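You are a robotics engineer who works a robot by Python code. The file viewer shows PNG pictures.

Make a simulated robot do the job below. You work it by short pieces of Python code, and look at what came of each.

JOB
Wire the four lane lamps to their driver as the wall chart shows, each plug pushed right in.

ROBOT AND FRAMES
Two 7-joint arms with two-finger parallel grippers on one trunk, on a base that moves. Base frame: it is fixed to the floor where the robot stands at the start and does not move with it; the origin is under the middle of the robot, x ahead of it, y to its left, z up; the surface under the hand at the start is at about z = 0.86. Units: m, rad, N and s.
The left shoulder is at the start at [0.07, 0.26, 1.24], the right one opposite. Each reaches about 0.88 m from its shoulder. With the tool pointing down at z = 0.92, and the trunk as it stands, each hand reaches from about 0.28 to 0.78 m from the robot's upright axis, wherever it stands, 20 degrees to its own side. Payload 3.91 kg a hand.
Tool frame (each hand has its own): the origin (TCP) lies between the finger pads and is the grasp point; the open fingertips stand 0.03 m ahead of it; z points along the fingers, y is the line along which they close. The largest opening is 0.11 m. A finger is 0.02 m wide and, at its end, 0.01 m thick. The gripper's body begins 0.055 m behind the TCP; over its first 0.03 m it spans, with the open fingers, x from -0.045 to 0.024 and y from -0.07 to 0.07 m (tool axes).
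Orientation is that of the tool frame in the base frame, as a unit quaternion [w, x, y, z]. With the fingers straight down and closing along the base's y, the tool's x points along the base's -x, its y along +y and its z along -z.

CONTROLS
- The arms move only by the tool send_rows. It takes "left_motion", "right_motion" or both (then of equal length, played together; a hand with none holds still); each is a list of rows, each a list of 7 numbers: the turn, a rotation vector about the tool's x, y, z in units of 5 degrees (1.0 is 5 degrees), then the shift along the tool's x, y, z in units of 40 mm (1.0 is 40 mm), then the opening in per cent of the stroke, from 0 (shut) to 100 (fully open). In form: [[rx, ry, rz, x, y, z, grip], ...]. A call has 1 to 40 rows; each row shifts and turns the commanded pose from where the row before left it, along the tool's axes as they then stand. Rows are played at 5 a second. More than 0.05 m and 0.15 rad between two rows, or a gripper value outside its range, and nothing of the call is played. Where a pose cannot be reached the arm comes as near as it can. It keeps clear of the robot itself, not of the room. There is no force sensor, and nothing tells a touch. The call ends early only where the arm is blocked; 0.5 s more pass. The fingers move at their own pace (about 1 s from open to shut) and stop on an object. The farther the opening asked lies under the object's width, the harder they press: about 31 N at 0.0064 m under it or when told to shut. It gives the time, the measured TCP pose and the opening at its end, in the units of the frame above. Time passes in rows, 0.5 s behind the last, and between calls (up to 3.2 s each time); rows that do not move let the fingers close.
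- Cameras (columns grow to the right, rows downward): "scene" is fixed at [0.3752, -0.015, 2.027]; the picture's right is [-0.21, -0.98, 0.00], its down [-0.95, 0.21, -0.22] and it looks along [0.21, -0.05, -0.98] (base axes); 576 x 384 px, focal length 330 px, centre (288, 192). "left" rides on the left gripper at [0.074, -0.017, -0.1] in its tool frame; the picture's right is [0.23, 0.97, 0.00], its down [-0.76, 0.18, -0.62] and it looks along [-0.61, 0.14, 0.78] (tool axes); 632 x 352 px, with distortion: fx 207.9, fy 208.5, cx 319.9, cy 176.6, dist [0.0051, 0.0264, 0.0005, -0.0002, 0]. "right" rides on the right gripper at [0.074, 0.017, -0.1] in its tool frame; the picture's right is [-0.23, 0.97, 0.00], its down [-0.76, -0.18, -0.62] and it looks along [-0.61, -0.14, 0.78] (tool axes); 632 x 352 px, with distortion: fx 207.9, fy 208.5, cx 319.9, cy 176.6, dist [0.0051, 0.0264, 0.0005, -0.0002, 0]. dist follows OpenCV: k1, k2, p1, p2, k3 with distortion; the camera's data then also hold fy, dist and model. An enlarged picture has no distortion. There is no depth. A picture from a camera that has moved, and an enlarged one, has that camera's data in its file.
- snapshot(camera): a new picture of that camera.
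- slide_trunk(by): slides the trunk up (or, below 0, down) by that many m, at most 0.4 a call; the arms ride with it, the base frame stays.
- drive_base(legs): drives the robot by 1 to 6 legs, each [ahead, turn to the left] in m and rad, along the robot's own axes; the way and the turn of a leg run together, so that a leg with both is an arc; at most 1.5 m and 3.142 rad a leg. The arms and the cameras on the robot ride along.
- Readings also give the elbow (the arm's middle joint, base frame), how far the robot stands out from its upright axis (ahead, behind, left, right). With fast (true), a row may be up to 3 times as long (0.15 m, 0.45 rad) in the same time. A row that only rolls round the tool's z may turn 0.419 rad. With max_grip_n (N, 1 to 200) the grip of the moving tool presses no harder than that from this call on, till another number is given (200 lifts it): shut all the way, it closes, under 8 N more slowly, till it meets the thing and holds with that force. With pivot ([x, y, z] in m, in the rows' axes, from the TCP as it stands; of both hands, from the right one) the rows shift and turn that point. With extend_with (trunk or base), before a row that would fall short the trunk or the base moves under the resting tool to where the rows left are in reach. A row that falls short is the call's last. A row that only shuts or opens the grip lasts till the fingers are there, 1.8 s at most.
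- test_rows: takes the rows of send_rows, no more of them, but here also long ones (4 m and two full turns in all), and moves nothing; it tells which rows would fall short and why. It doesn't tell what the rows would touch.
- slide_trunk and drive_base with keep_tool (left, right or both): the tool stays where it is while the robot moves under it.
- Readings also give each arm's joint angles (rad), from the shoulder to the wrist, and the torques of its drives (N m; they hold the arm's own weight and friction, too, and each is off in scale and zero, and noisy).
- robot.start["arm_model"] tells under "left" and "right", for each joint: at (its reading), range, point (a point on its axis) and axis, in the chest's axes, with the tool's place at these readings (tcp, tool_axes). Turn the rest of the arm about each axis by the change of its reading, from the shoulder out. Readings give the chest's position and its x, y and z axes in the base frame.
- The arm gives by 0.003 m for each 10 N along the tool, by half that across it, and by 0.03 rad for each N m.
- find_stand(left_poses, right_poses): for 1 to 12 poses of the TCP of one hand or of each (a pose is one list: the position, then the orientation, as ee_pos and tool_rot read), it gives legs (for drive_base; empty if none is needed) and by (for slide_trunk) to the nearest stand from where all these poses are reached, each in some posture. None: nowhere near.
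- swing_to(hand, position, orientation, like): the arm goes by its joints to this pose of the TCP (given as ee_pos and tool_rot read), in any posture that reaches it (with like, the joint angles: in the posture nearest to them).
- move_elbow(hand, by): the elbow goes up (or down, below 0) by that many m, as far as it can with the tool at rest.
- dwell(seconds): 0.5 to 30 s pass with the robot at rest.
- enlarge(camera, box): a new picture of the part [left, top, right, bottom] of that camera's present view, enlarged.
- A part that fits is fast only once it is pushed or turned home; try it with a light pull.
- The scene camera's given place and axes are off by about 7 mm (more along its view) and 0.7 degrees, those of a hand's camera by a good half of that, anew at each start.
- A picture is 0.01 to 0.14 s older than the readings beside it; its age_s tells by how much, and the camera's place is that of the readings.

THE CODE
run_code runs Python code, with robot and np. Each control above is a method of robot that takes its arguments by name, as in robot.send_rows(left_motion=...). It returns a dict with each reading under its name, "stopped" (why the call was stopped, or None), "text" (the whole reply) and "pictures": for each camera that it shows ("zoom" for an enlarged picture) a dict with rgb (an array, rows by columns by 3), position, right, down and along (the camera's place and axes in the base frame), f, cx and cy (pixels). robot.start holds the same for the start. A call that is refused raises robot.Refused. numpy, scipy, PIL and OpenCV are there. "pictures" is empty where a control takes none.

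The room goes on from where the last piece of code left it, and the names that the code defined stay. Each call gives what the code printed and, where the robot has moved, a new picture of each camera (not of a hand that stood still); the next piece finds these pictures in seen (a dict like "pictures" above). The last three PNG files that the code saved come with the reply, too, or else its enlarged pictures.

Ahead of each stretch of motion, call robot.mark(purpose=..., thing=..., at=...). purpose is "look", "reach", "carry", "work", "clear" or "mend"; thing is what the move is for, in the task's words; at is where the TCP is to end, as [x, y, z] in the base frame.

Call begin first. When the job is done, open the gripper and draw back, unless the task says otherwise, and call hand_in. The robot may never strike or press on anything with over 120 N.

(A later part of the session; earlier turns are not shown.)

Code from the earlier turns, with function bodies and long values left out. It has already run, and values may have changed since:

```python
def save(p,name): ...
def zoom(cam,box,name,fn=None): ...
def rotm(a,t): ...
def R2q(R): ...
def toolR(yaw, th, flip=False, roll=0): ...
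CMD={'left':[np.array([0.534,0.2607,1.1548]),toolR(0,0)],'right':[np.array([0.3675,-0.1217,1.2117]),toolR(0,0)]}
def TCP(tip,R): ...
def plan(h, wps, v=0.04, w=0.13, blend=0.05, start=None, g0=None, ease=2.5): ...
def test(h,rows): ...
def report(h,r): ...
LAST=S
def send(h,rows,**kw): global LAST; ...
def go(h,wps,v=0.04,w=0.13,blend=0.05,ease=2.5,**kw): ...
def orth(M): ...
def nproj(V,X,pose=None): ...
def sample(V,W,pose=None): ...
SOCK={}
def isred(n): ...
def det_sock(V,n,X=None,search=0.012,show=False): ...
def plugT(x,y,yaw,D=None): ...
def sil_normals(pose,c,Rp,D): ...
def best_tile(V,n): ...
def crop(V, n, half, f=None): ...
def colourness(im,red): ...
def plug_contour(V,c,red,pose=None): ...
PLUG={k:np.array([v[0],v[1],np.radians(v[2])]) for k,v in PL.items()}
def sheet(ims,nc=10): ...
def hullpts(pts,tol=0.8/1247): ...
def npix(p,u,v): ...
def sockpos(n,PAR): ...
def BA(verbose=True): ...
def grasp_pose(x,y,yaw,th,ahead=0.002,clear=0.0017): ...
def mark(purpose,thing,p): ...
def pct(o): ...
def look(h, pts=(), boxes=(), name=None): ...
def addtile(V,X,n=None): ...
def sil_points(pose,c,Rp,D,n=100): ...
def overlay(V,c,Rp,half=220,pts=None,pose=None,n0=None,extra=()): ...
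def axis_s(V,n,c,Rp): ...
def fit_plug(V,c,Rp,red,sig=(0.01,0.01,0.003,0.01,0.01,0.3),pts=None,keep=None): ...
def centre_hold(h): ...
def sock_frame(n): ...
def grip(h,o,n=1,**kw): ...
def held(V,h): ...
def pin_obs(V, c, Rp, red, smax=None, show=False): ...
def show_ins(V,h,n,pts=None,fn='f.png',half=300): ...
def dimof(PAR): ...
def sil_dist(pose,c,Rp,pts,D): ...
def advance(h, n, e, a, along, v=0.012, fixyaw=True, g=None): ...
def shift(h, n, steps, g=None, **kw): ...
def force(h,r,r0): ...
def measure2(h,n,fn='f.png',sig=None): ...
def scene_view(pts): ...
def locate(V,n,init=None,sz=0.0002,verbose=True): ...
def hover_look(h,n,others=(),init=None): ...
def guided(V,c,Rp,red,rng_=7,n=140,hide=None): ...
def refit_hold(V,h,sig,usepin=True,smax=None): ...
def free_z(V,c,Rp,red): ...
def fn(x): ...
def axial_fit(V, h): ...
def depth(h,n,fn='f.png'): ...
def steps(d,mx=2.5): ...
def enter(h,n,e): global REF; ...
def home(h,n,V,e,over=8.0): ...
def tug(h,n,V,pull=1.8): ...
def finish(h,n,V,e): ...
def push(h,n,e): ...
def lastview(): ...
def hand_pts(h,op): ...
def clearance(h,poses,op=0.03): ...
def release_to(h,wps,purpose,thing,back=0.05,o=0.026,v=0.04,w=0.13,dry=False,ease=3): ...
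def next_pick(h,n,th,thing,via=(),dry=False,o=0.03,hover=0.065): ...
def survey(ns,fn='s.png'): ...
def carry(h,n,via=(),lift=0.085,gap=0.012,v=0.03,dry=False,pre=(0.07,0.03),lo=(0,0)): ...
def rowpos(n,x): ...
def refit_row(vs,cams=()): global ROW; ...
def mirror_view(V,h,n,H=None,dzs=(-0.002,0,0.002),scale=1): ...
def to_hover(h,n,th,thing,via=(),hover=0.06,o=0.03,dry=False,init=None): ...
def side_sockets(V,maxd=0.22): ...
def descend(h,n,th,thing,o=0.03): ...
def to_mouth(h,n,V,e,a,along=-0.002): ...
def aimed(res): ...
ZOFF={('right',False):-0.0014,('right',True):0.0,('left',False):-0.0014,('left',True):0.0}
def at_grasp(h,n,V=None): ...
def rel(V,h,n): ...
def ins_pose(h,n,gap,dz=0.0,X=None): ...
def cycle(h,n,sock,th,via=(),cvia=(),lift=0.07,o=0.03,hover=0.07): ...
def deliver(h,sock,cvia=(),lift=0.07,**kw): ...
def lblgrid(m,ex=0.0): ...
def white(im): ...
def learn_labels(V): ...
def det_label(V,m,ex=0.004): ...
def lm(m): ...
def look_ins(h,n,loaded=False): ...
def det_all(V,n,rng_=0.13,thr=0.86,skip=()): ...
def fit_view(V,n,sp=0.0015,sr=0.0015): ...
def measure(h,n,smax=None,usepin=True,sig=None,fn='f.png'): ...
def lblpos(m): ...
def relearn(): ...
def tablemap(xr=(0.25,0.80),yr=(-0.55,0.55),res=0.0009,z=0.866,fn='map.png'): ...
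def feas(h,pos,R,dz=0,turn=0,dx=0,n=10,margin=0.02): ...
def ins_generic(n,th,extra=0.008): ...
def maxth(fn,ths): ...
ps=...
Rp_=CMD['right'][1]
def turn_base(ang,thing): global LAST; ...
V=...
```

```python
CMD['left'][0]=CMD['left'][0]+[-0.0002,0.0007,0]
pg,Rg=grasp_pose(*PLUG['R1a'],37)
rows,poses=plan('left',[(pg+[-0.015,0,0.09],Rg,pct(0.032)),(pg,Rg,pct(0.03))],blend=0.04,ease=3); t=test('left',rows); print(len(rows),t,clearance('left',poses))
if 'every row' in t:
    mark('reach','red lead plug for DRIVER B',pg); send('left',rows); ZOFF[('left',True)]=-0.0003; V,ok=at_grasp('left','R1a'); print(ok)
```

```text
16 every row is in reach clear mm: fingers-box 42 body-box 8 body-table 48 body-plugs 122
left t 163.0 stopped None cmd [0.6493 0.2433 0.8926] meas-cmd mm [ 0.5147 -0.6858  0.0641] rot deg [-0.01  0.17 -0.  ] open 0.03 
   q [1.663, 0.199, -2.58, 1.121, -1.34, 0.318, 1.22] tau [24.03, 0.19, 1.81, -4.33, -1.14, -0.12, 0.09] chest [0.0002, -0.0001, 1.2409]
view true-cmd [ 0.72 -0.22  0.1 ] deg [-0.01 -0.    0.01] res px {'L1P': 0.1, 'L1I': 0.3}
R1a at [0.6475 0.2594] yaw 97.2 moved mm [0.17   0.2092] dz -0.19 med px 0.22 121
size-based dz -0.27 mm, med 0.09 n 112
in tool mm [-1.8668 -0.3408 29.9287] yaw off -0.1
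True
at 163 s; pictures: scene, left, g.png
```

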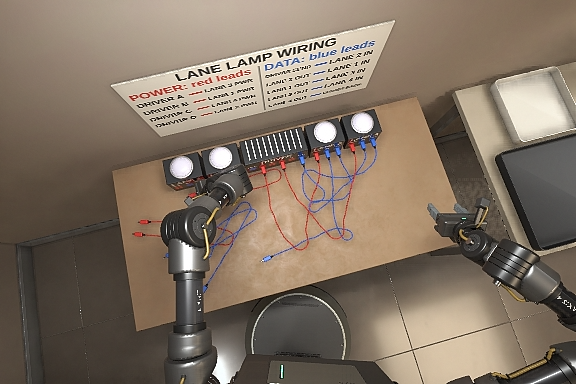

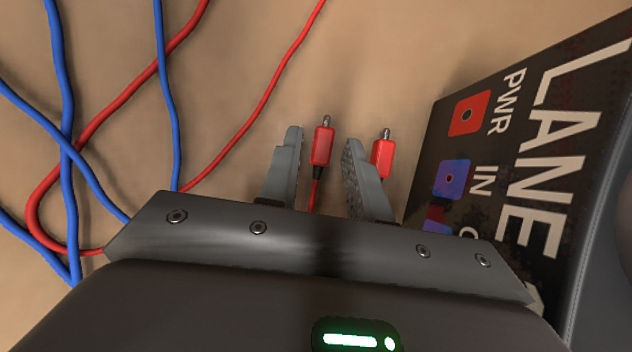

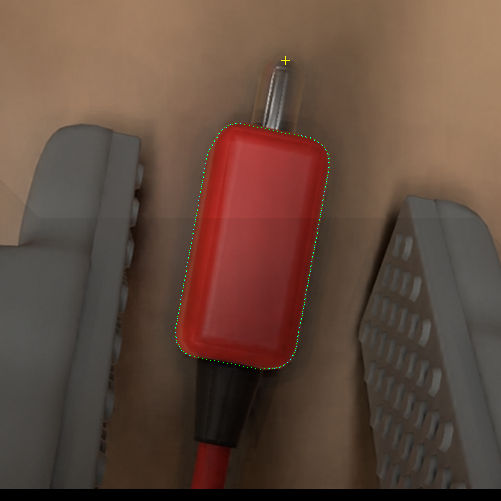

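```python
res=deliver('left','B',lift=0.09,lo=(-0.02,0))
```

```text
24 every row is in reach clear mm: fingers-box 26 body-box 9 body-table 53 body-plugs 74
left t 163.8 stopped None cmd [0.6493 0.2433 0.8926] meas-cmd mm [ 0.7147 -0.8858  0.0641] rot deg [-0.01  0.17 -0.  ] open 0.0127 
   q [1.663, 0.197, -2.58, 1.119, -1.34, 0.319, 1.218] tau [22.86, -0.85, 2.82, -4.39, -1.06, -0.13, 0.0] chest [0.0002, -0.0002, 1.2409]
left t 169.0 stopped None cmd [ 0.689  -0.0429  0.9255] meas-cmd mm [ 0.0142  1.3512 -1.0261] rot deg [-0.11  0.01 -0.1 ] open 0.0127 
   q [1.681, 0.101, -2.173, 1.391, -1.044, -0.436, 0.068] tau [23.65, 0.15, 5.23, -3.39, 0.07, -0.7, -0.1] chest [-0.0003, -0.0005, 1.2436]
view true-cmd [-0.85  1.24 -0.82] deg [-0.04  0.02  0.06] res px {'B': 0.3, 'SEND': 0.2, 'D': 0.3, 'L2O': 0.1, 'B#': 0.3, 'A#': 0.9, 'C#': 0.5, 'SEND#': 0.5, 'D#': 0.5}
hold change mm [0.1954 0.2582 0.0062] deg [-0.01 -0.    0.39] med px 0.35 59 pin off 0.12 r 2.67 res -0.3 | free dz 0.14
tip from socket (along, left, up) mm [-12.6307   1.5392  -0.4765] yaw 0.34 pitch -0.10
4 rows
left t 170.2 stopped None cmd [ 0.6984 -0.043   0.9257] meas-cmd mm [-0.3527  0.4159  0.6065] rot deg [-0.01  0.12  0.1 ] open 0.0127 
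   q [1.677, 0.098, -2.175, 1.349, -1.026, -0.417, 0.031] tau [24.15, 0.27, 5.29, -3.1, 0.13, -0.55, 0.02] chest [-0.0001, -0.0003, 1.2437]
view true-cmd [-0.33  0.71 -0.39] deg [-0.08  0.02  0.05] res px {'B': 0.1, 'SEND': 0.4, 'D': 0.4, 'L2O': 0.3, 'B#': 0.7, 'A#': 0.3, 'C#': 0.5, 'SEND#': 0.3, 'D#': 0.8}
hold change mm [-0.0126 -0.0199  0.0061] deg [-0.01  0.   -0.11] med px 0.55 53 pin off 0.17 r 2.67 res -0.1 | free dz 0.12
tip from socket (along, left, up) mm [-2.7762  0.3122  0.1757] yaw 0.25 pitch -0.02
at 170 s; pictures: scene, left, f.png, m.png
```

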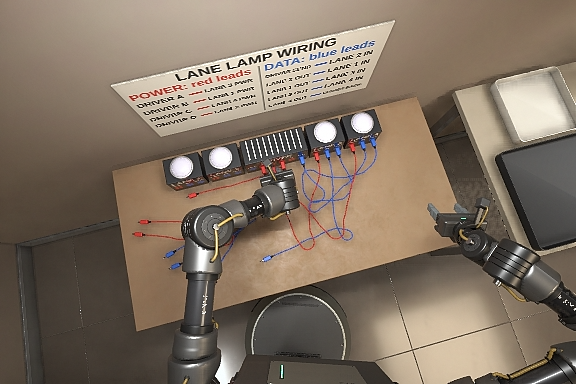

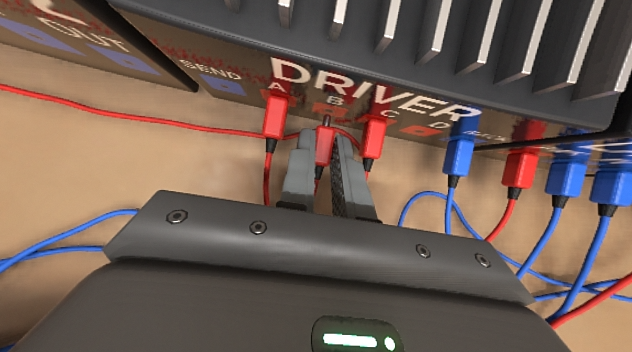

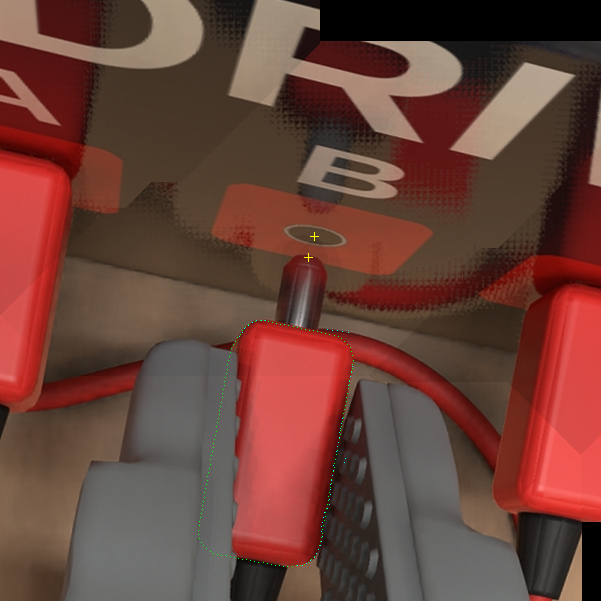

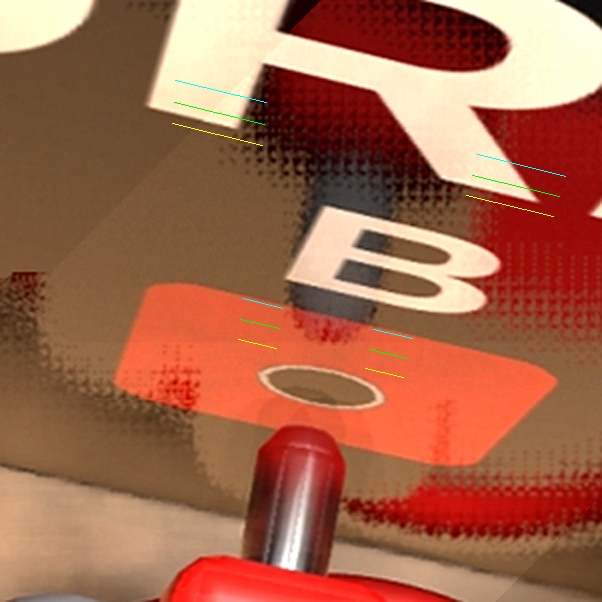

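```python
V,e,a=res
push('left','B',e)
survey(['R1b'])
```

```text
left t 171.6 stopped None cmd [ 0.7047 -0.043   0.9255] meas-cmd mm [-1.3365  0.2978 -0.9178] rot deg [-0.26  0.26  0.14] open 0.0127 
   q [1.674, 0.096, -2.175, 1.325, -1.014, -0.403, 0.009] tau [24.91, 0.64, 5.25, -5.21, 0.06, -1.21, -0.06] chest [-0.0007, -0.0003, 1.2436]
view true-cmd [-1.76  0.69 -0.05] deg [-0.01  0.    0.01] res px {'SEND': 0.0, 'D': 0.1, 'L2O': 0.1, 'B#': 0.6, 'A#': 0.8, 'C#': 0.2, 'SEND#': 0.2, 'D#': 0.7}
tip from socket (along, left, up) mm [2.0664 0.0038 0.1688] yaw 0.21 pitch -0.27
GAP mm 7.46 slide in fingers mm -0.05 (6/8) F [ 4.2  1.3 -0.3]
left t 173.0 stopped None cmd [ 0.7185 -0.0423  0.9255] meas-cmd mm [-6.6556  0.0869 -0.0178] rot deg [ 0.01  0.99 -0.01] open 0.0127 
   q [1.669, 0.093, -2.176, 1.274, -1.0, -0.368, -0.037] tau [29.62, 4.33, 4.63, -8.96, 0.43, -3.34, -0.06] chest [-0.0025, -0.0005, 1.2424]
view true-cmd [-7.71  0.34  0.35] deg [-0.03  0.    0.05] res px {'SEND': 0.4, 'D': 0.1, 'L2O': 0.5, 'SEND#': 0.1, 'D#': 0.7}
tip from socket (along, left, up) mm [ 9.5467 -0.0024  0.1016] yaw 0.10 pitch -0.94
GAP mm -0.02 slide in fingers mm -0.05 (6/8) F [14.7  4.   1.1]
left t 173.9 stopped None cmd [ 0.709  -0.0428  0.9255] meas-cmd mm [ 2.5109  0.7774 -0.4178] rot deg [-0.15  0.15  0.17] open 0.0127 
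   q [1.67, 0.099, -2.175, 1.304, -1.004, -0.398, -0.016] tau [24.95, 0.63, 4.41, -3.97, -0.37, -0.74, -0.02] chest [0.0004, -0.0001, 1.2428]
view true-cmd [ 1.4   1.01 -0.11] deg [-0.01  0.01 -0.01] res px {'SEND': 0.3, 'D': 0.2, 'L2O': 0.2, 'SEND#': 0.4, 'D#': 0.7}
tip from socket (along, left, up) mm [9.5498 0.056  0.1927] yaw 0.10 pitch -0.14
GAP mm -0.02 slide in fingers mm -0.05 (6/8) F [0.3 1.9 0.7]
DONE B
R1b at [0.6933 0.2646] yaw 97.3 moved mm [ 0.5151 -0.2928] dz -0.00 med px 0.05 123
at 174 s; pictures: scene, left, g.png, h.png, s.png
```

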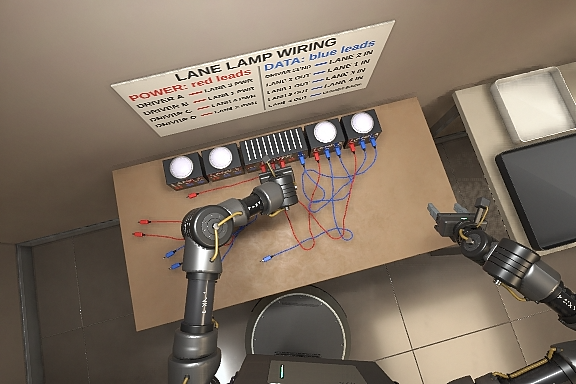

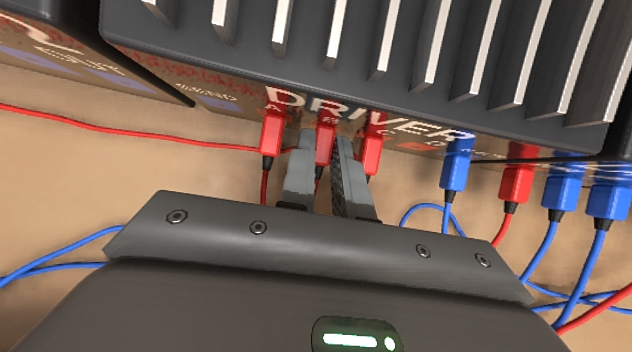

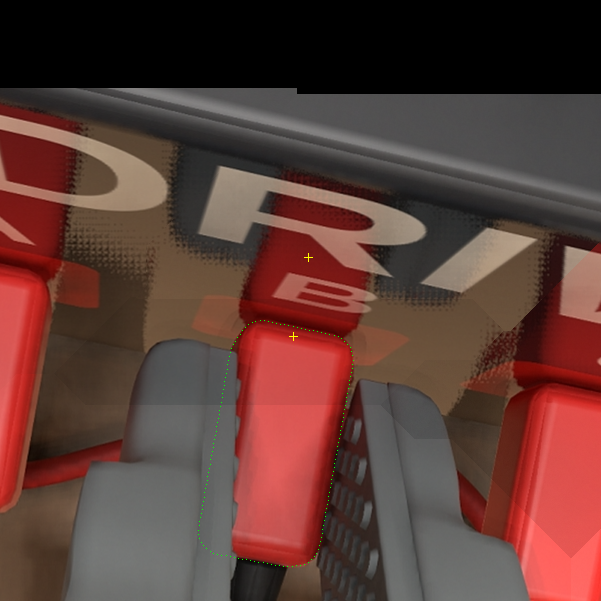

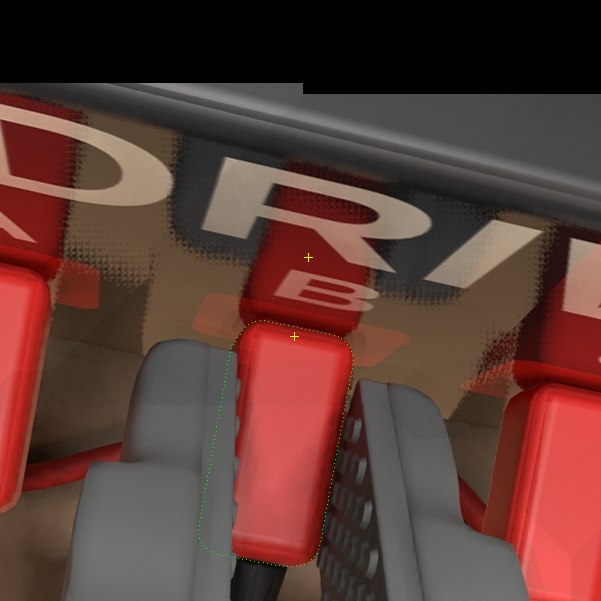

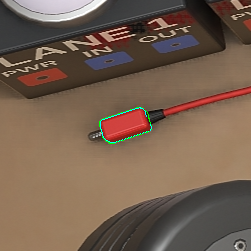

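```python
Xs,Rs=sock_frame('L1O'); Rk=toolR(3,35,True)
def face_pt(y,d,z):
    s=(y-Xs[1])/Rs[1,1]; q=Xs+Rs[:,1]*s-Rs[:,0]*d; q[2]=z; return q
tip0=face_pt(0.219,0.0128,0.8682); print(tip0)
Vs=scene_view([tip0]); 
im=sample(Vs,np.array([[face_pt(y,d,0.864) for y in np.arange(0.30,0.16,-0.0002)] for d in np.arange(-0.01,0.06,0.0002)]))[0]
red=colourness(im,True)>30
for y in(0.24,0.23,0.22,0.2,0.19): j=int((0.30-y)/0.0002); k=np.where(red[80:,j])[0]+80; print(y,'cable from face mm',(k.min()*0.2-10,k.max()*0.2-10) if len(k) else None)
pk=TCP(tip0,Rk)
wps=[(pk-Rk[:,2]*0.06+[0,0,0.02],Rk,None),(pk,Rk,None)]
release_to('left',wps,'reach','',dry=True)
print(clearance('left',[(pk,Rk)],0.026))
```

```text
[0.7145 0.2183 0.8682]
0.24 cable from face mm (np.float64(26.4), np.float64(31.0))
0.23 cable from face mm (np.float64(26.0), np.float64(30.400000000000006))
0.22 cable from face mm (np.float64(25.800000000000004), np.float64(30.200000000000003))
0.2 cable from face mm (np.float64(25.800000000000004), np.float64(30.0))
0.19 cable from face mm (np.float64(25.800000000000004), np.float64(30.0))
13 every row is in reach clear mm: fingers-box 5 body-box 32 body-table 51 body-plugs 107
clear mm: fingers-box 5 body-box 32 body-table 51 body-plugs 158
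at 174 s; pictures: scene, 886_zoom.png
```

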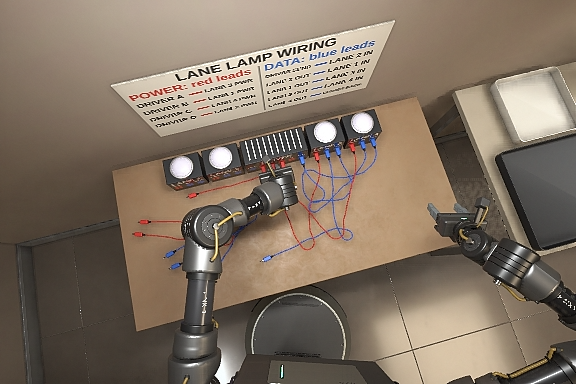

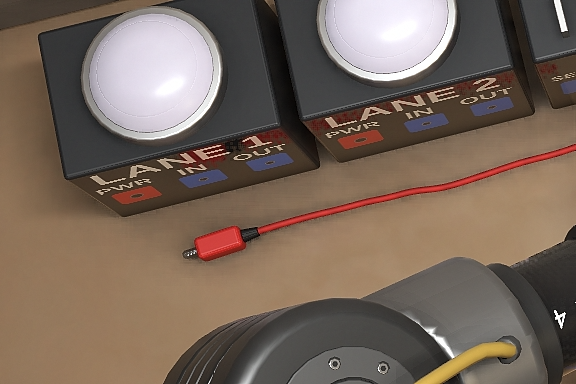

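```python
wps=[(pk+[-0.022,0,0.065],Rk,None),(pk,Rk,None)]
release_to('left',wps,'reach','cable of the red lead lying against LANE 1',ease=4)
V=look('left',[tip0+[-0.005,0.018,0],tip0+[-0.005,-0.018,0],tip0+[0,0,0.02],plugT(*PLUG['R1b'])[0]])
im,ok,f=crop(V,nproj(V,tip0+[0,0.01,0]),380); save(im.astype(np.uint8),'f.png')
```

```text
14 every row is in reach clear mm: fingers-box 5 body-box 32 body-table 51 body-plugs 99
left t 174.8 stopped None cmd [ 0.709  -0.0428  0.9255] meas-cmd mm [ 0.4109  0.1774 -0.4178] rot deg [0.25 0.12 0.07] open 0.0259 
   q [1.67, 0.094, -2.176, 1.302, -1.012, -0.398, -0.014] tau [23.65, -0.21, 5.35, -3.29, -0.08, -0.59, 0.08] chest [0.0011, -0.0012, 1.2443]
left t 178.0 stopped None cmd [0.6973 0.2174 0.8928] meas-cmd mm [0.6652 0.663  0.1254] rot deg [ 0.31 -0.27 -0.14] open 0.0259 
   q [1.642, 0.792, -2.155, 1.71, -0.789, -0.592, -0.442] tau [18.53, -0.59, 6.98, -1.99, 0.71, -0.6, 0.01] chest [-0.0002, -0.0009, 1.2392]
at 178 s; pictures: scene, left, f.png
```

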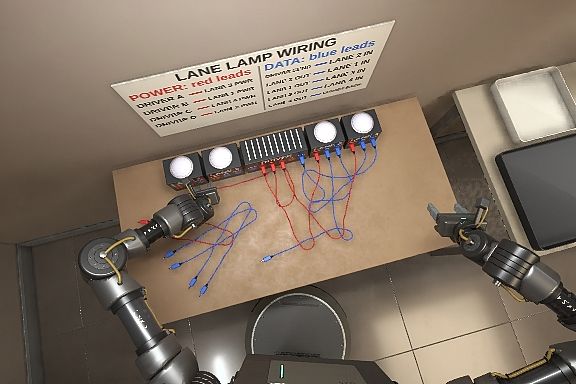

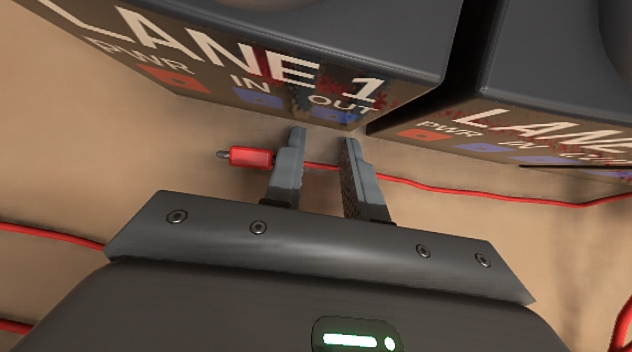

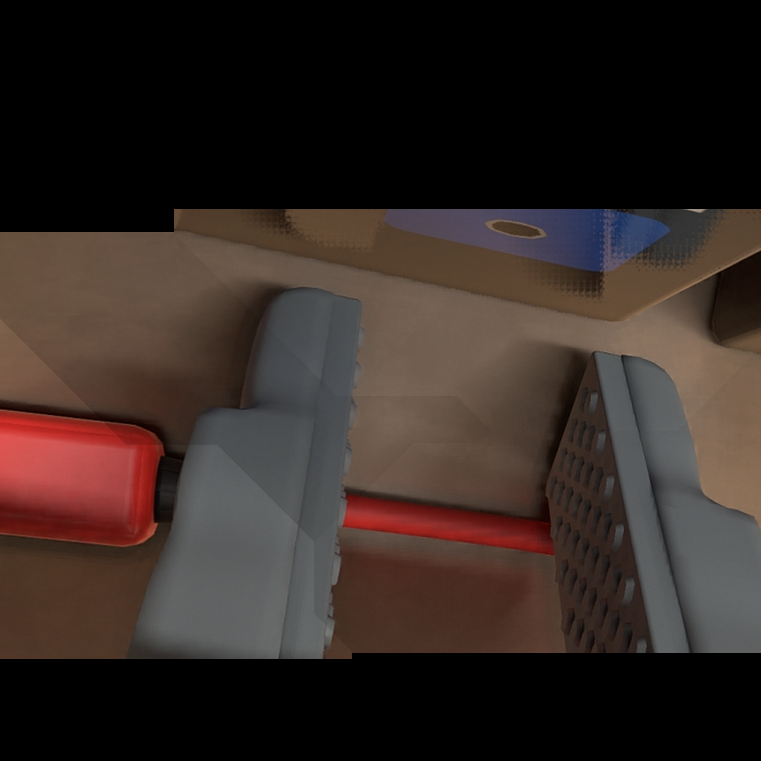

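```python
p0,R0=CMD['left']; p1=p0-Rs[:,0]*0.065
mark('work','red lead plug, drawn clear of LANE 1',p1)
go('left',[(p1,R0,None)],v=0.014,ease=2)
c=plugT(0.66,0.26,0)[0]
V=look('left',[c,c+[0.02,0,0],c+[-0.02,0,0],c+[0,0.02,0]])
im,ok,f=crop(V,nproj(V,c),330); save(im.astype(np.uint8),'f.png')
```

```text
7 rows
left t 179.9 stopped None cmd [0.6324 0.2141 0.8928] meas-cmd mm [0.2781 0.0267 1.1254] rot deg [ 0.31 -0.27 -0.14] open 0.0258 
   q [1.644, 0.834, -2.152, 1.955, -0.913, -0.745, -0.26] tau [17.15, -1.03, 6.42, -0.63, 0.11, -0.3, 0.06] chest [-0.0001, -0.0007, 1.2392]
at 180 s; pictures: scene, left, f.png
```

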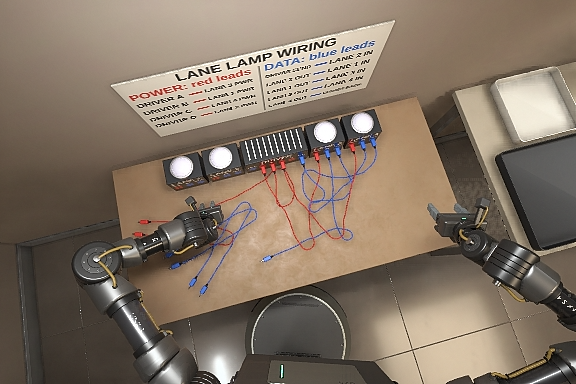

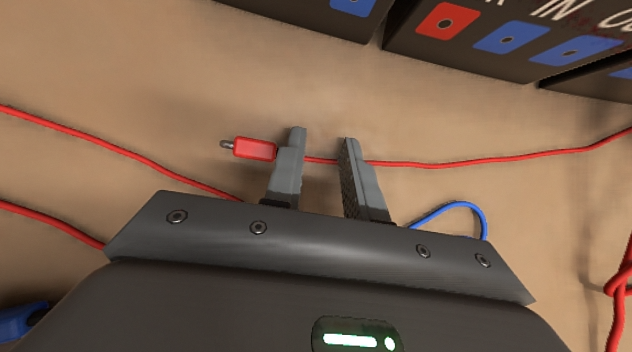

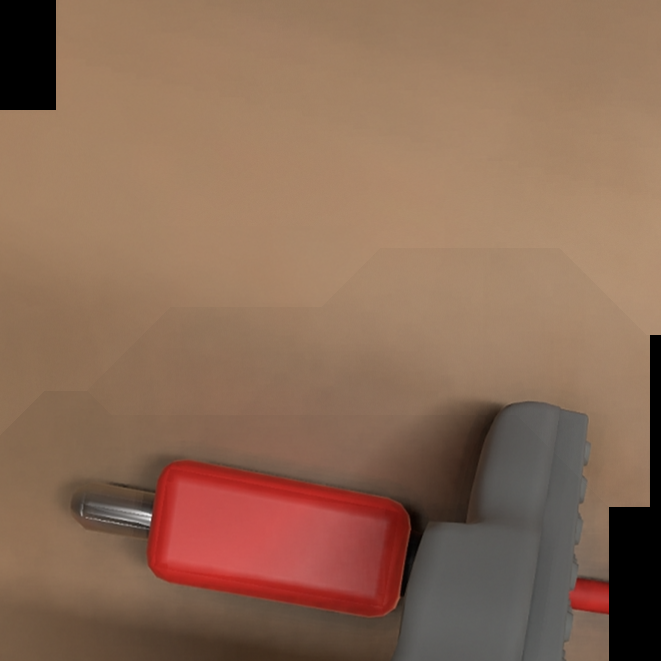

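```python
locate(V,'R1b',init=(0.635,0.257,93))
p0,R0=CMD['left']; pg,Rg=grasp_pose(*PLUG['R1b'],37)
rows,poses=plan('left',[(p0+[0.004,0,0.04],R0,None),(pg+[0,0,0.045],Rg,pct(0.03))],v=0.025,blend=0.02,ease=2.5); t=test('left',rows); print(len(rows),t,clearance('left',poses))
if 'every row' in t:
    mark('reach','red lead plug for LANE 1 PWR',pg); send('left',rows); V=hover_look('left','R1b')
```

```text
R1b at [0.6351 0.26  ] yaw 93.3 moved mm [-58.2177  -4.6488] dz -0.66 med px 0.52 138
17 every row is in reach clear mm: fingers-box 55 body-box 27 body-table 56 body-plugs 151
left t 183.6 stopped None cmd [0.636  0.2439 0.9376] meas-cmd mm [0.8788 0.3728 0.0641] rot deg [-0.05 -0.13  0.18] open 0.0287 
   q [1.768, 0.278, -2.478, 1.323, -1.421, 0.218, 1.239] tau [22.3, -1.69, 2.38, -4.2, -1.22, -0.06, 0.02] chest [0.0006, -0.0005, 1.2427]
R1b at [0.6332 0.259 ] yaw 97.3 moved mm [-1.8981 -0.9324] dz -0.28 med px 0.45 125
at 184 s; pictures: scene, left, f.png
```

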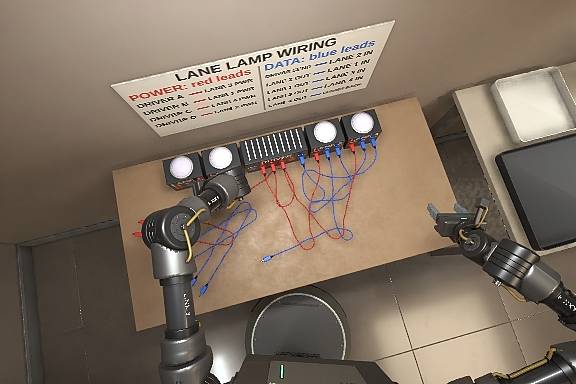

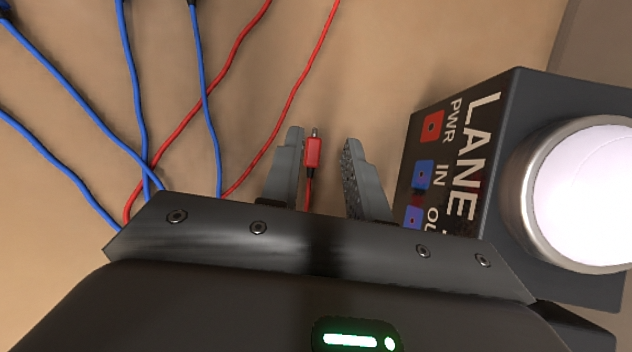

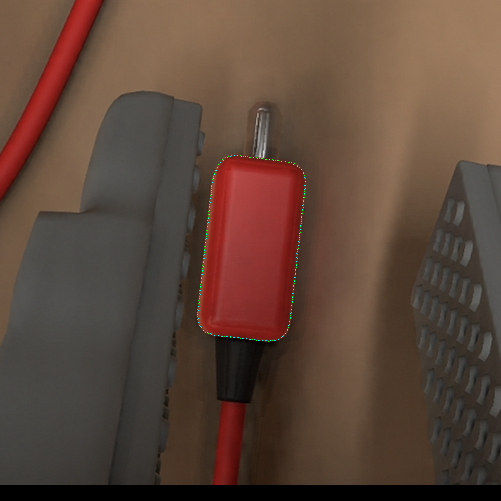

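```python
V,ok=descend('left','R1b',37,'red lead plug for LANE 1 PWR')
if ok: res=deliver('left','L1P',lift=0.055,pre=(0.06,0.025))
```

```text
every row is in reach clear mm: fingers-box 56 body-box 22 body-table 48 body-plugs 125
left t 185.1 stopped None cmd [0.6353 0.2431 0.8926] meas-cmd mm [-0.4514  1.6006 -0.8359] rot deg [ 0.    0.3  -0.04] open 0.0287 
   q [1.655, 0.248, -2.485, 1.187, -1.398, 0.234, 1.25] tau [23.62, -1.04, 2.47, -4.19, -1.12, -0.24, 0.05] chest [0.0006, -0.0003, 1.2427]
view true-cmd [ 0.53  1.02 -0.57] deg [-0.01  0.    0.01] res px {'L1P': 0.2, 'L1I': 0.6}
R1b at [0.6341 0.259 ] yaw 97.5 moved mm [ 0.9326 -0.0437] dz -0.29 med px 0.16 130
size-based dz -0.43 mm, med 0.11 n 112
in tool mm [-2.8147  0.3589 28.5165] yaw off -0.3
23 every row is in reach clear mm: fingers-box 24 body-box 22 body-table 53 body-plugs 128
left t 185.9 stopped None cmd [0.6353 0.2431 0.8926] meas-cmd mm [-0.3514  1.3006 -0.9359] rot deg [-0.06 -0.27 -0.15] open 0.0129 
   q [1.656, 0.251, -2.482, 1.197, -1.395, 0.225, 1.262] tau [23.75, -0.34, 2.66, -4.63, -1.2, -0.06, -0.04] chest [0.0006, -0.0004, 1.2427]
left t 190.9 stopped None cmd [0.6729 0.2988 0.925 ] meas-cmd mm [0.1142 0.4266 0.4353] rot deg [ 0.15 -0.23  0.22] open 0.0129 
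   q [1.653, 1.072, -2.07, 1.852, -0.784, -0.632, -0.634] tau [15.76, -1.3, 7.37, -1.41, 0.86, -0.45, -0.07] chest [0.0014, 0.0001, 1.244]
[('L1P', 0.98), ('L1I', 0.98), ('L1O', 0.98)]
view true-cmd [0.16 1.6  1.03] deg [-0.01 -0.    0.02] res px {'L1P': 0.1, 'L1I': 0.1, 'L1O': 0.1}
hold change mm [0.0869 0.3041 0.0269] deg [-0.03 -0.01  0.25] med px 0.60 54 pin off 0.15 r 2.62 res 0.1 | free dz 0.87
tip from socket (along, left, up) mm [-11.5942   2.0984   1.5808] yaw 0.41 pitch 0.19
4 rows
left t 192.1 stopped None cmd [0.6823 0.2983 0.9242] meas-cmd mm [ 1.3389  2.0491 -0.1805] rot deg [ 0.11 -0.23 -0.19] open 0.0129 
   q [1.646, 1.058, -2.065, 1.812, -0.764, -0.609, -0.663] tau [15.77, -1.89, 7.31, -1.52, 0.87, -0.53, 0.04] chest [0.0014, -0.0, 1.2439]
view true-cmd [0.77 1.05 0.19] deg [-0.02  0.02 -0.02] res px {'L1P': 0.3, 'L1I': 0.2, 'L1O': 0.3, 'L1P#': 0.9, 'L1I#': 0.4, 'L1O#': 0.2}
hold change mm [0.0448 0.0158 0.028 ] deg [-0.04 -0.01  0.04] med px 0.61 54 pin off 0.15 r 2.67 res 0.3 | free dz 1.04
tip from socket (along, left, up) mm [-1.597   0.2048  0.0474] yaw -0.02 pitch 0.28
at 192 s; pictures: scene, left, g.png, f.png, m.png
```

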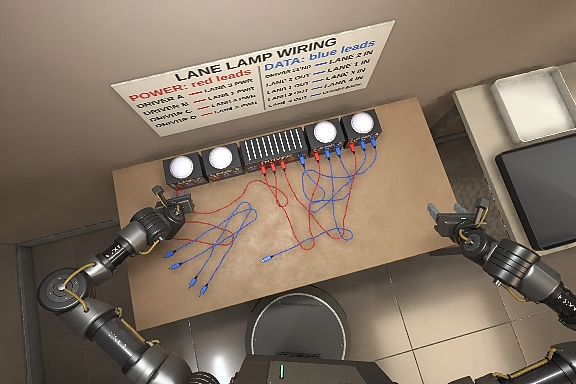

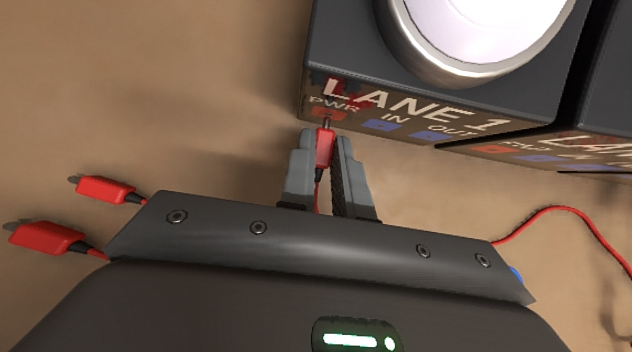

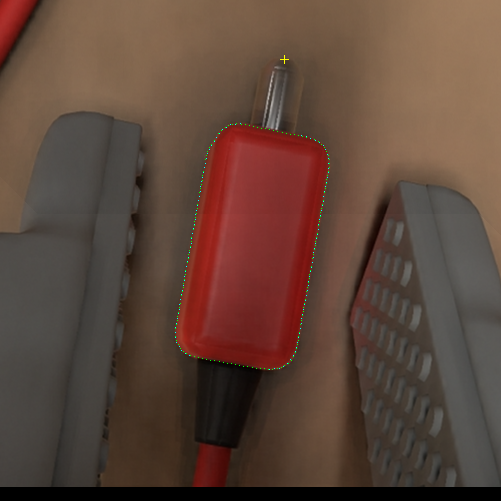

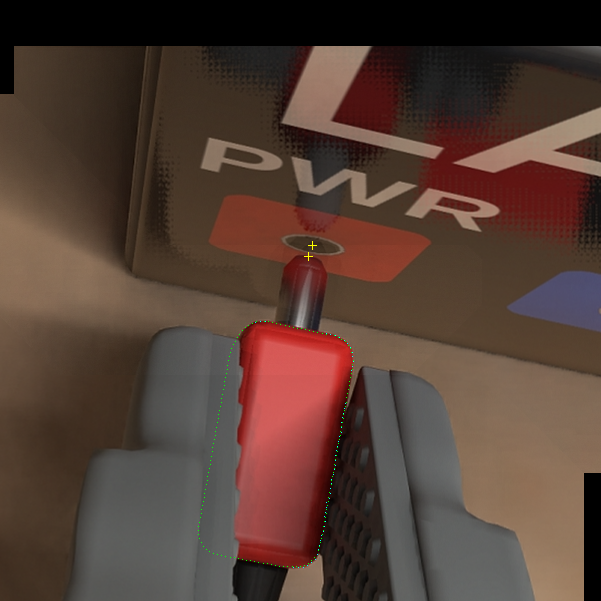

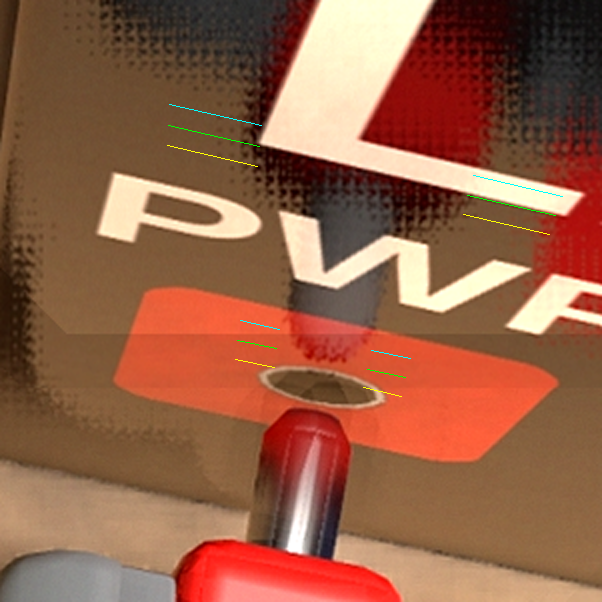

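```python
V,e,a=res
push('left','L1P',e)
tablemap()
```

```text
left t 193.4 stopped None cmd [0.6875 0.2983 0.9241] meas-cmd mm [-0.3617  1.6846 -0.0331] rot deg [ 0.18 -0.08 -0.04] open 0.0128 
   q [1.644, 1.051, -2.061, 1.796, -0.764, -0.599, -0.667] tau [17.59, -2.61, 8.31, -2.82, 0.97, -0.58, 0.08] chest [-0.001, 0.0008, 1.244]
view true-cmd [-0.94  1.07  0.59] deg [-0.01 -0.01  0.03] res px {'L1I': 0.1, 'L1O': 0.4, 'L1P#': 0.1, 'L1I#': 0.2, 'L1O#': 0.3}
tip from socket (along, left, up) mm [1.8237 0.1135 0.2803] yaw -0.03 pitch 0.11
GAP mm 7.70 slide in fingers mm -0.20 (7/8) F [1.7 0.7 0.3]
left t 194.9 stopped None cmd [0.7023 0.2991 0.9241] meas-cmd mm [-7.5644  1.4176  0.4669] rot deg [ 0.02  0.64 -0.33] open 0.0128 
   q [1.639, 1.035, -2.054, 1.745, -0.764, -0.553, -0.688] tau [22.29, -1.48, 10.95, -8.26, 2.8, -3.24, 0.03] chest [-0.003, 0.0005, 1.2438]
view true-cmd [-7.6   0.86  1.24] deg [-0.02 -0.01  0.  ] res px {'L1I': 0.1, 'L1O': 0.3, 'L1I#': 0.5, 'L1O#': 0.2}
tip from socket (along, left, up) mm [9.6238 0.1551 0.3839] yaw -0.22 pitch -0.72
GAP mm -0.10 slide in fingers mm -0.20 (7/8) F [17.2  8.1 -0.5]
left t 196.0 stopped None cmd [0.6929 0.2986 0.9241] meas-cmd mm [ 1.1736  1.2015 -0.3331] rot deg [ 0.07 -0.23 -0.08] open 0.0128 
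   q [1.637, 1.047, -2.051, 1.77, -0.756, -0.586, -0.684] tau [15.78, -1.26, 7.03, -1.34, 0.58, -0.39, -0.06] chest [0.0008, -0.0003, 1.2444]
view true-cmd [1.35 1.29 0.57] deg [-0.02 -0.01  0.04] res px {'L1I': 0.0, 'L1O': 0.4, 'L1P#': 0.3, 'L1I#': 0.3, 'L1O#': 0.4}
tip from socket (along, left, up) mm [9.6588 0.1491 0.377 ] yaw -0.10 pitch 0.27
GAP mm -0.13 slide in fingers mm -0.20 (7/8) F [-2.   0.   0.9]
DONE L1P
at 196 s; pictures: scene, left, g.png, h.png, map.png
```

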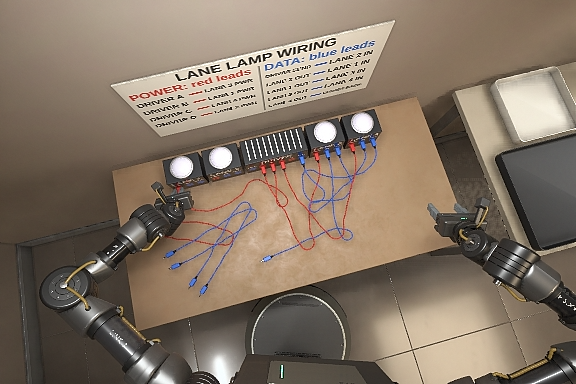

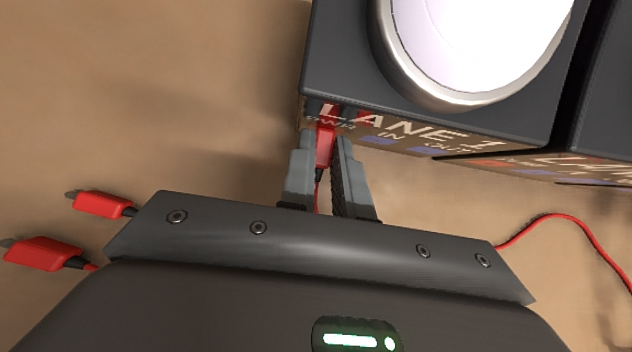

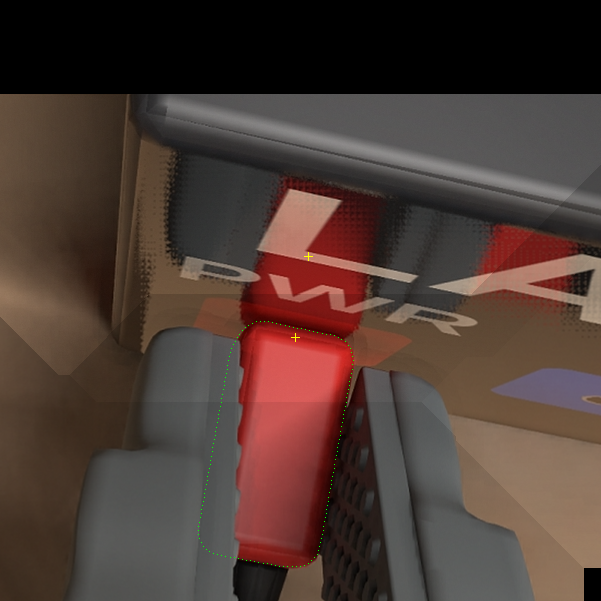

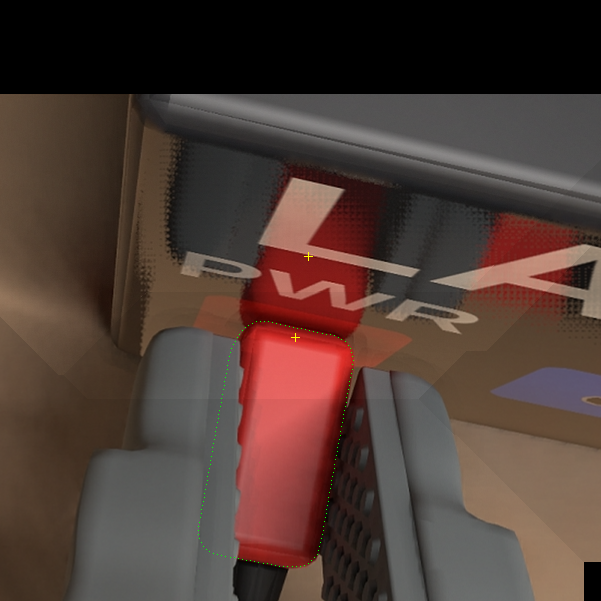

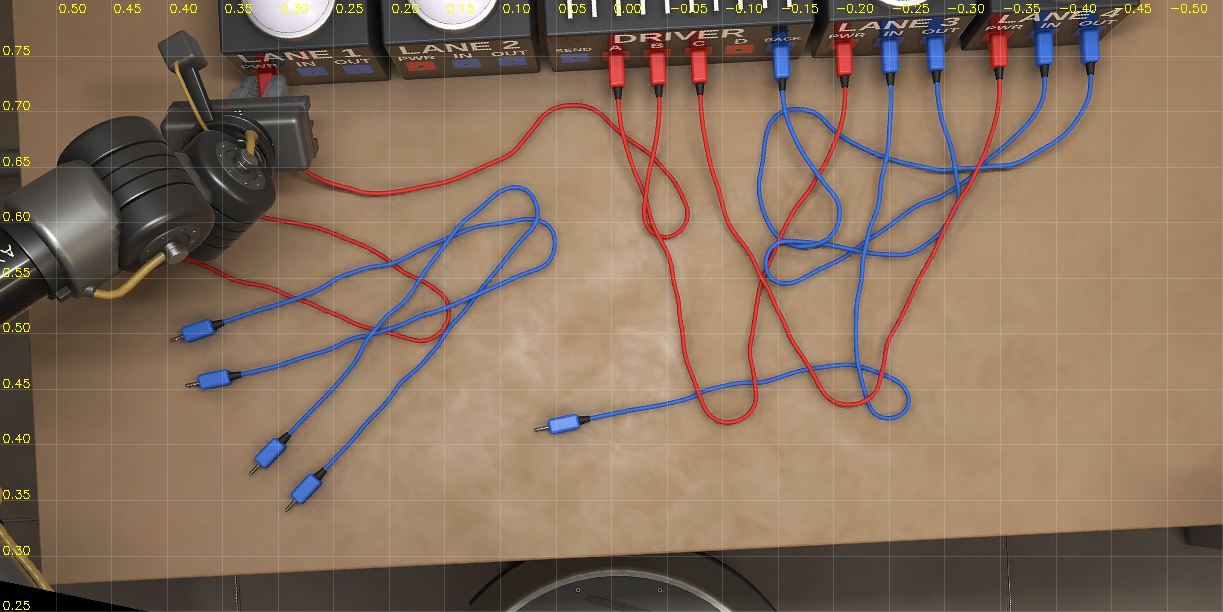

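```python
ZOFF[('left',False)]=-0.0006; ZOFF[('left',True)]=-0.0004
survey(['B2a','B2b','B1a','B1b'])
res=cycle('left','B2b','SEND',37,lift=0.12)
```

```text
B2a at [0.3605 0.2748] yaw 137.3 moved mm [-0.0384 -0.029 ] dz -0.01 med px 0.41 124
B2b at [0.3928 0.307 ] yaw 136.2 moved mm [-0.0211 -0.0025] dz -0.01 med px 0.43 123
B1a at [0.4589 0.3565] yaw 101.8 moved mm [-0.0199  0.0256] dz -0.01 med px 0.25 119
B1b at [0.5027 0.3711] yaw 109.0 moved mm [0.0111 0.0762] dz -0.00 med px 0.29 115
24 every row is in reach clear mm: fingers-box 27 body-box 79 body-table 48 body-plugs 108
left t 196.6 stopped None cmd [0.6929 0.2986 0.9241] meas-cmd mm [0.1736 0.5015 1.1669] rot deg [ 0.07 -0.23 -0.08] open 0.0259 
   q [1.637, 1.049, -2.051, 1.773, -0.757, -0.586, -0.684] tau [16.07, -1.54, 7.11, -1.78, 0.78, -0.4, 0.04] chest [-0.0001, 0.0012, 1.2442]
left t 201.9 stopped None cmd [0.4044 0.2958 0.8926] meas-cmd mm [0.4445 0.354  1.6641] rot deg [-0.16  0.01  0.06] open 0.03 
   q [1.772, 0.632, -2.463, 2.056, -1.264, 0.274, 2.323] tau [17.4, -1.42, 4.38, 0.48, -0.98, 0.58, -0.03] chest [0.0014, 0.0002, 1.2392]
B2b at [0.3914 0.3049] yaw 136.0 moved mm [-1.362  -2.0634] dz -0.91 med px 0.87 115
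size-based dz -1.48 mm, med 0.16 n 115
in tool mm [-3.3065 -2.5835 30.4544] yaw off 0.1
31 every row is in reach clear mm: fingers-box 29 body-box 72 body-table 53 body-plugs 75
left t 202.7 stopped None cmd [0.4044 0.2958 0.8926] meas-cmd mm [0.6445 0.154  1.9641] rot deg [-0.16  0.01  0.06] open 0.0125 
   q [1.772, 0.632, -2.461, 2.056, -1.264, 0.274, 2.321] tau [17.03, -2.54, 4.26, 0.14, -0.77, 0.5, 0.1] chest [0.0012, 0.0003, 1.2392]
left t 209.4 stopped None cmd [0.6817 0.0289 0.9271] meas-cmd mm [ 2.8519  1.9296 -1.0419] rot deg [-0.14 -0.1   0.01] open 0.0125 
   q [1.709, 0.29, -2.175, 1.592, -1.031, -0.527, 0.047] tau [22.89, -0.39, 5.64, -3.0, 0.02, -0.58, -0.1] chest [0.0002, -0.0002, 1.2427]
view true-cmd [3.17 1.14 0.3 ] deg [-0.04 -0.    0.08] res px {'SEND': 0.4, 'L2O': 0.4, 'L2I': 0.3, 'SEND#': 0.5, 'A#': 0.9, 'L2O#': 0.8, 'B#': 0.5}
hold change mm [ 0.3206  0.4914 -0.0083] deg [-0.06 -0.    0.07] med px 0.60 65 pin off -0.05 r 1.65 res 0.7 | free dz -0.30
tip from socket (along, left, up) mm [-8.3404  1.2821  0.879 ] yaw -0.02 pitch 0.25
4 rows
left t 210.6 stopped None cmd [0.6908 0.0286 0.9266] meas-cmd mm [ 0.7641 -0.0388  0.0793] rot deg [-0.14 -0.1  -0.  ] open 0.0125 
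   q [1.703, 0.286, -2.176, 1.562, -1.016, -0.515, 0.021] tau [22.32, -0.88, 6.35, -2.94, -0.01, -0.78, 0.03] chest [0.0002, -0.0002, 1.2427]
view true-cmd [ 0.97  0.78 -0.73] deg [-0.03 -0.    0.03] res px {'SEND': 0.1, 'L2O': 0.2, 'L2I': 0.2, 'SEND#': 0.3, 'A#': 0.6, 'L2O#': 0.0, 'B#': 0.2, 'L2I#': 0.4}
hold change mm [ 0.0287 -0.0013 -0.004 ] deg [-0.06 -0.   -0.04] med px 0.60 65 pin off -0.15 r 1.65 res 0.8 | free dz -0.13
tip from socket (along, left, up) mm [-1.4784  0.3137 -0.6932] yaw -0.04 pitch 0.22
at 211 s; pictures: scene, left, g.png, f.png, m.png
```

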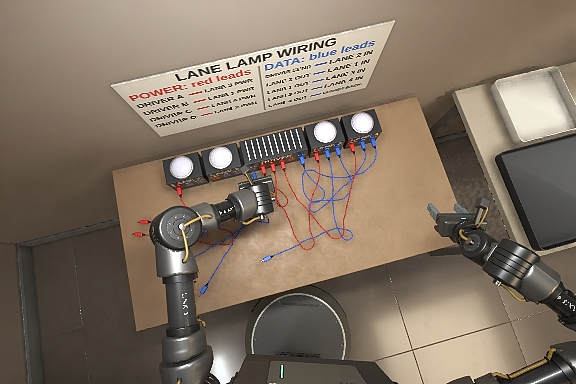

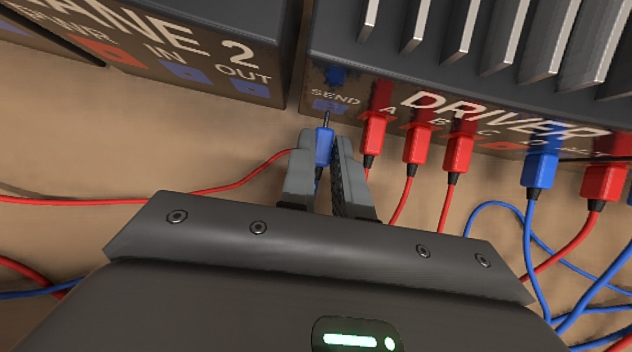

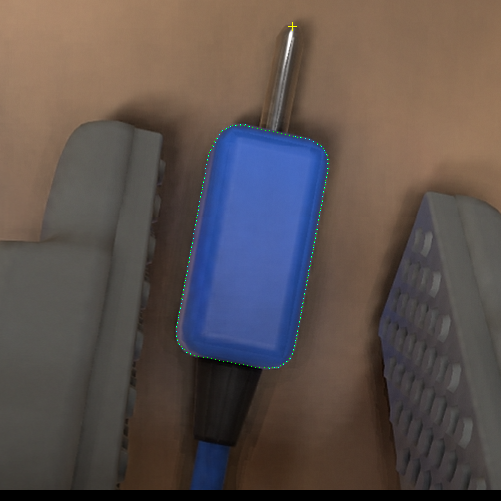

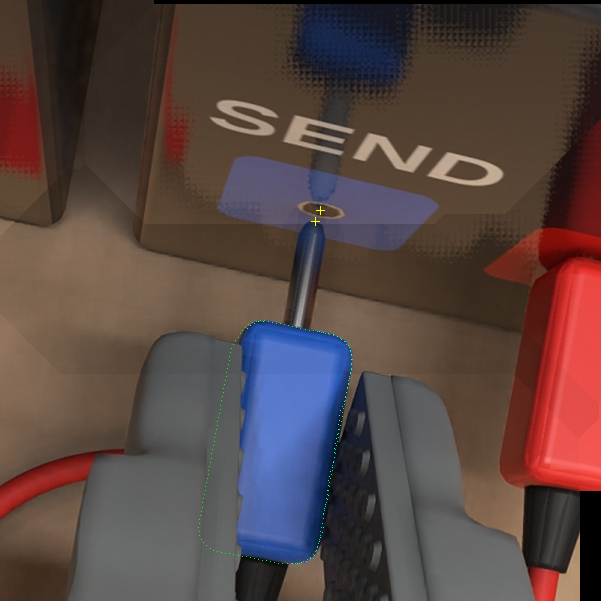

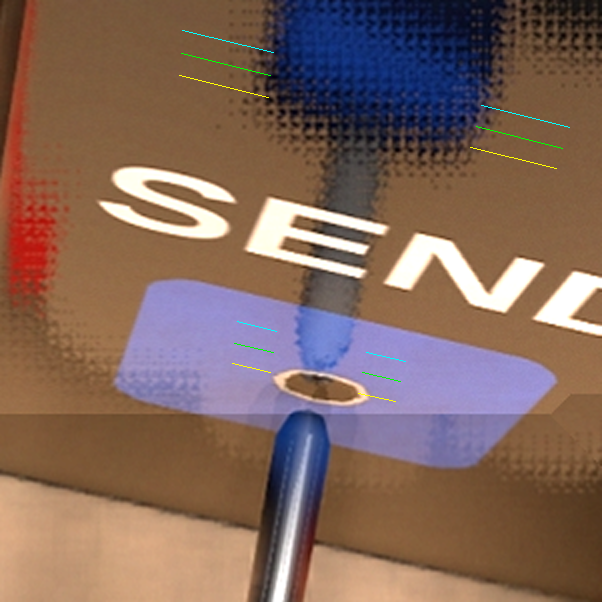

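```python
V,e,a=res; e2=e.copy(); e2[2]-=0.0002
push('left','SEND',e2)
tablemap(yr=(-0.2,0.55),res=0.0007)
```

```text
left t 211.8 stopped None cmd [0.6959 0.0286 0.9275] meas-cmd mm [ 0.6762  0.9117 -0.8139] rot deg [-0.18  0.   -0.26] open 0.0125 
   q [1.705, 0.29, -2.175, 1.545, -1.007, -0.501, -0.002] tau [25.21, 0.24, 6.11, -4.65, -0.06, -1.15, 0.06] chest [0.0001, -0.0003, 1.2427]
view true-cmd [0.38 0.87 0.17] deg [-0.04  0.    0.05] res px {'L2O': 0.1, 'L2I': 0.2, 'SEND#': 0.4, 'A#': 0.5, 'L2O#': 0.4, 'B#': 0.4, 'L2I#': 0.2}
tip from socket (along, left, up) mm [2.9069 0.0791 0.916 ] yaw -0.13 pitch -0.02
GAP mm 11.02 slide in fingers mm -0.05 (7/8) F [2.4 1.2 1.2]
left t 213.8 stopped None cmd [0.7153 0.0296 0.9275] meas-cmd mm [-7.9427 -1.1946  0.9861] rot deg [ 0.04  1.1  -0.29] open 0.0125 
   q [1.698, 0.288, -2.171, 1.478, -0.981, -0.45, -0.065] tau [31.22, 3.09, 6.44, -11.74, 0.53, -4.6, -0.01] chest [-0.0028, -0.0002, 1.2415]
view true-cmd [-7.67  0.46  0.85] deg [-0.02  0.    0.04] res px {'L2O': 0.3, 'L2I': 0.3, 'A#': 0.4, 'L2O#': 0.5, 'B#': 0.4, 'L2I#': 0.3}
tip from socket (along, left, up) mm [13.8252  0.0535  0.8293] yaw -0.27 pitch -1.02
GAP mm 0.10 slide in fingers mm -0.05 (7/8) F [20.9  5.9  1.7]
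left t 214.8 stopped None cmd [0.7059 0.0291 0.9275] meas-cmd mm [0.8797 0.0937 1.2861] rot deg [-0.11  0.04 -0.11] open 0.0125 
   q [1.7, 0.291, -2.171, 1.504, -0.988, -0.483, -0.042] tau [25.69, 1.16, 5.9, -4.49, -0.21, -1.35, 0.03] chest [0.001, 0.0002, 1.2419]
view true-cmd [1.33 1.01 0.24] deg [-0.04  0.01  0.05] res px {'L2O': 0.2, 'L2I': 0.3, 'SEND#': 0.5, 'A#': 0.6, 'L2O#': 0.2, 'B#': 0.5, 'L2I#': 0.2}
tip from socket (along, left, up) mm [13.825   0.1251  0.9114] yaw -0.15 pitch -0.11
GAP mm 0.10 slide in fingers mm -0.05 (7/8) F [2.  1.9 2.4]
DONE SEND
at 215 s; pictures: scene, left, g.png, h.png, map.png
```

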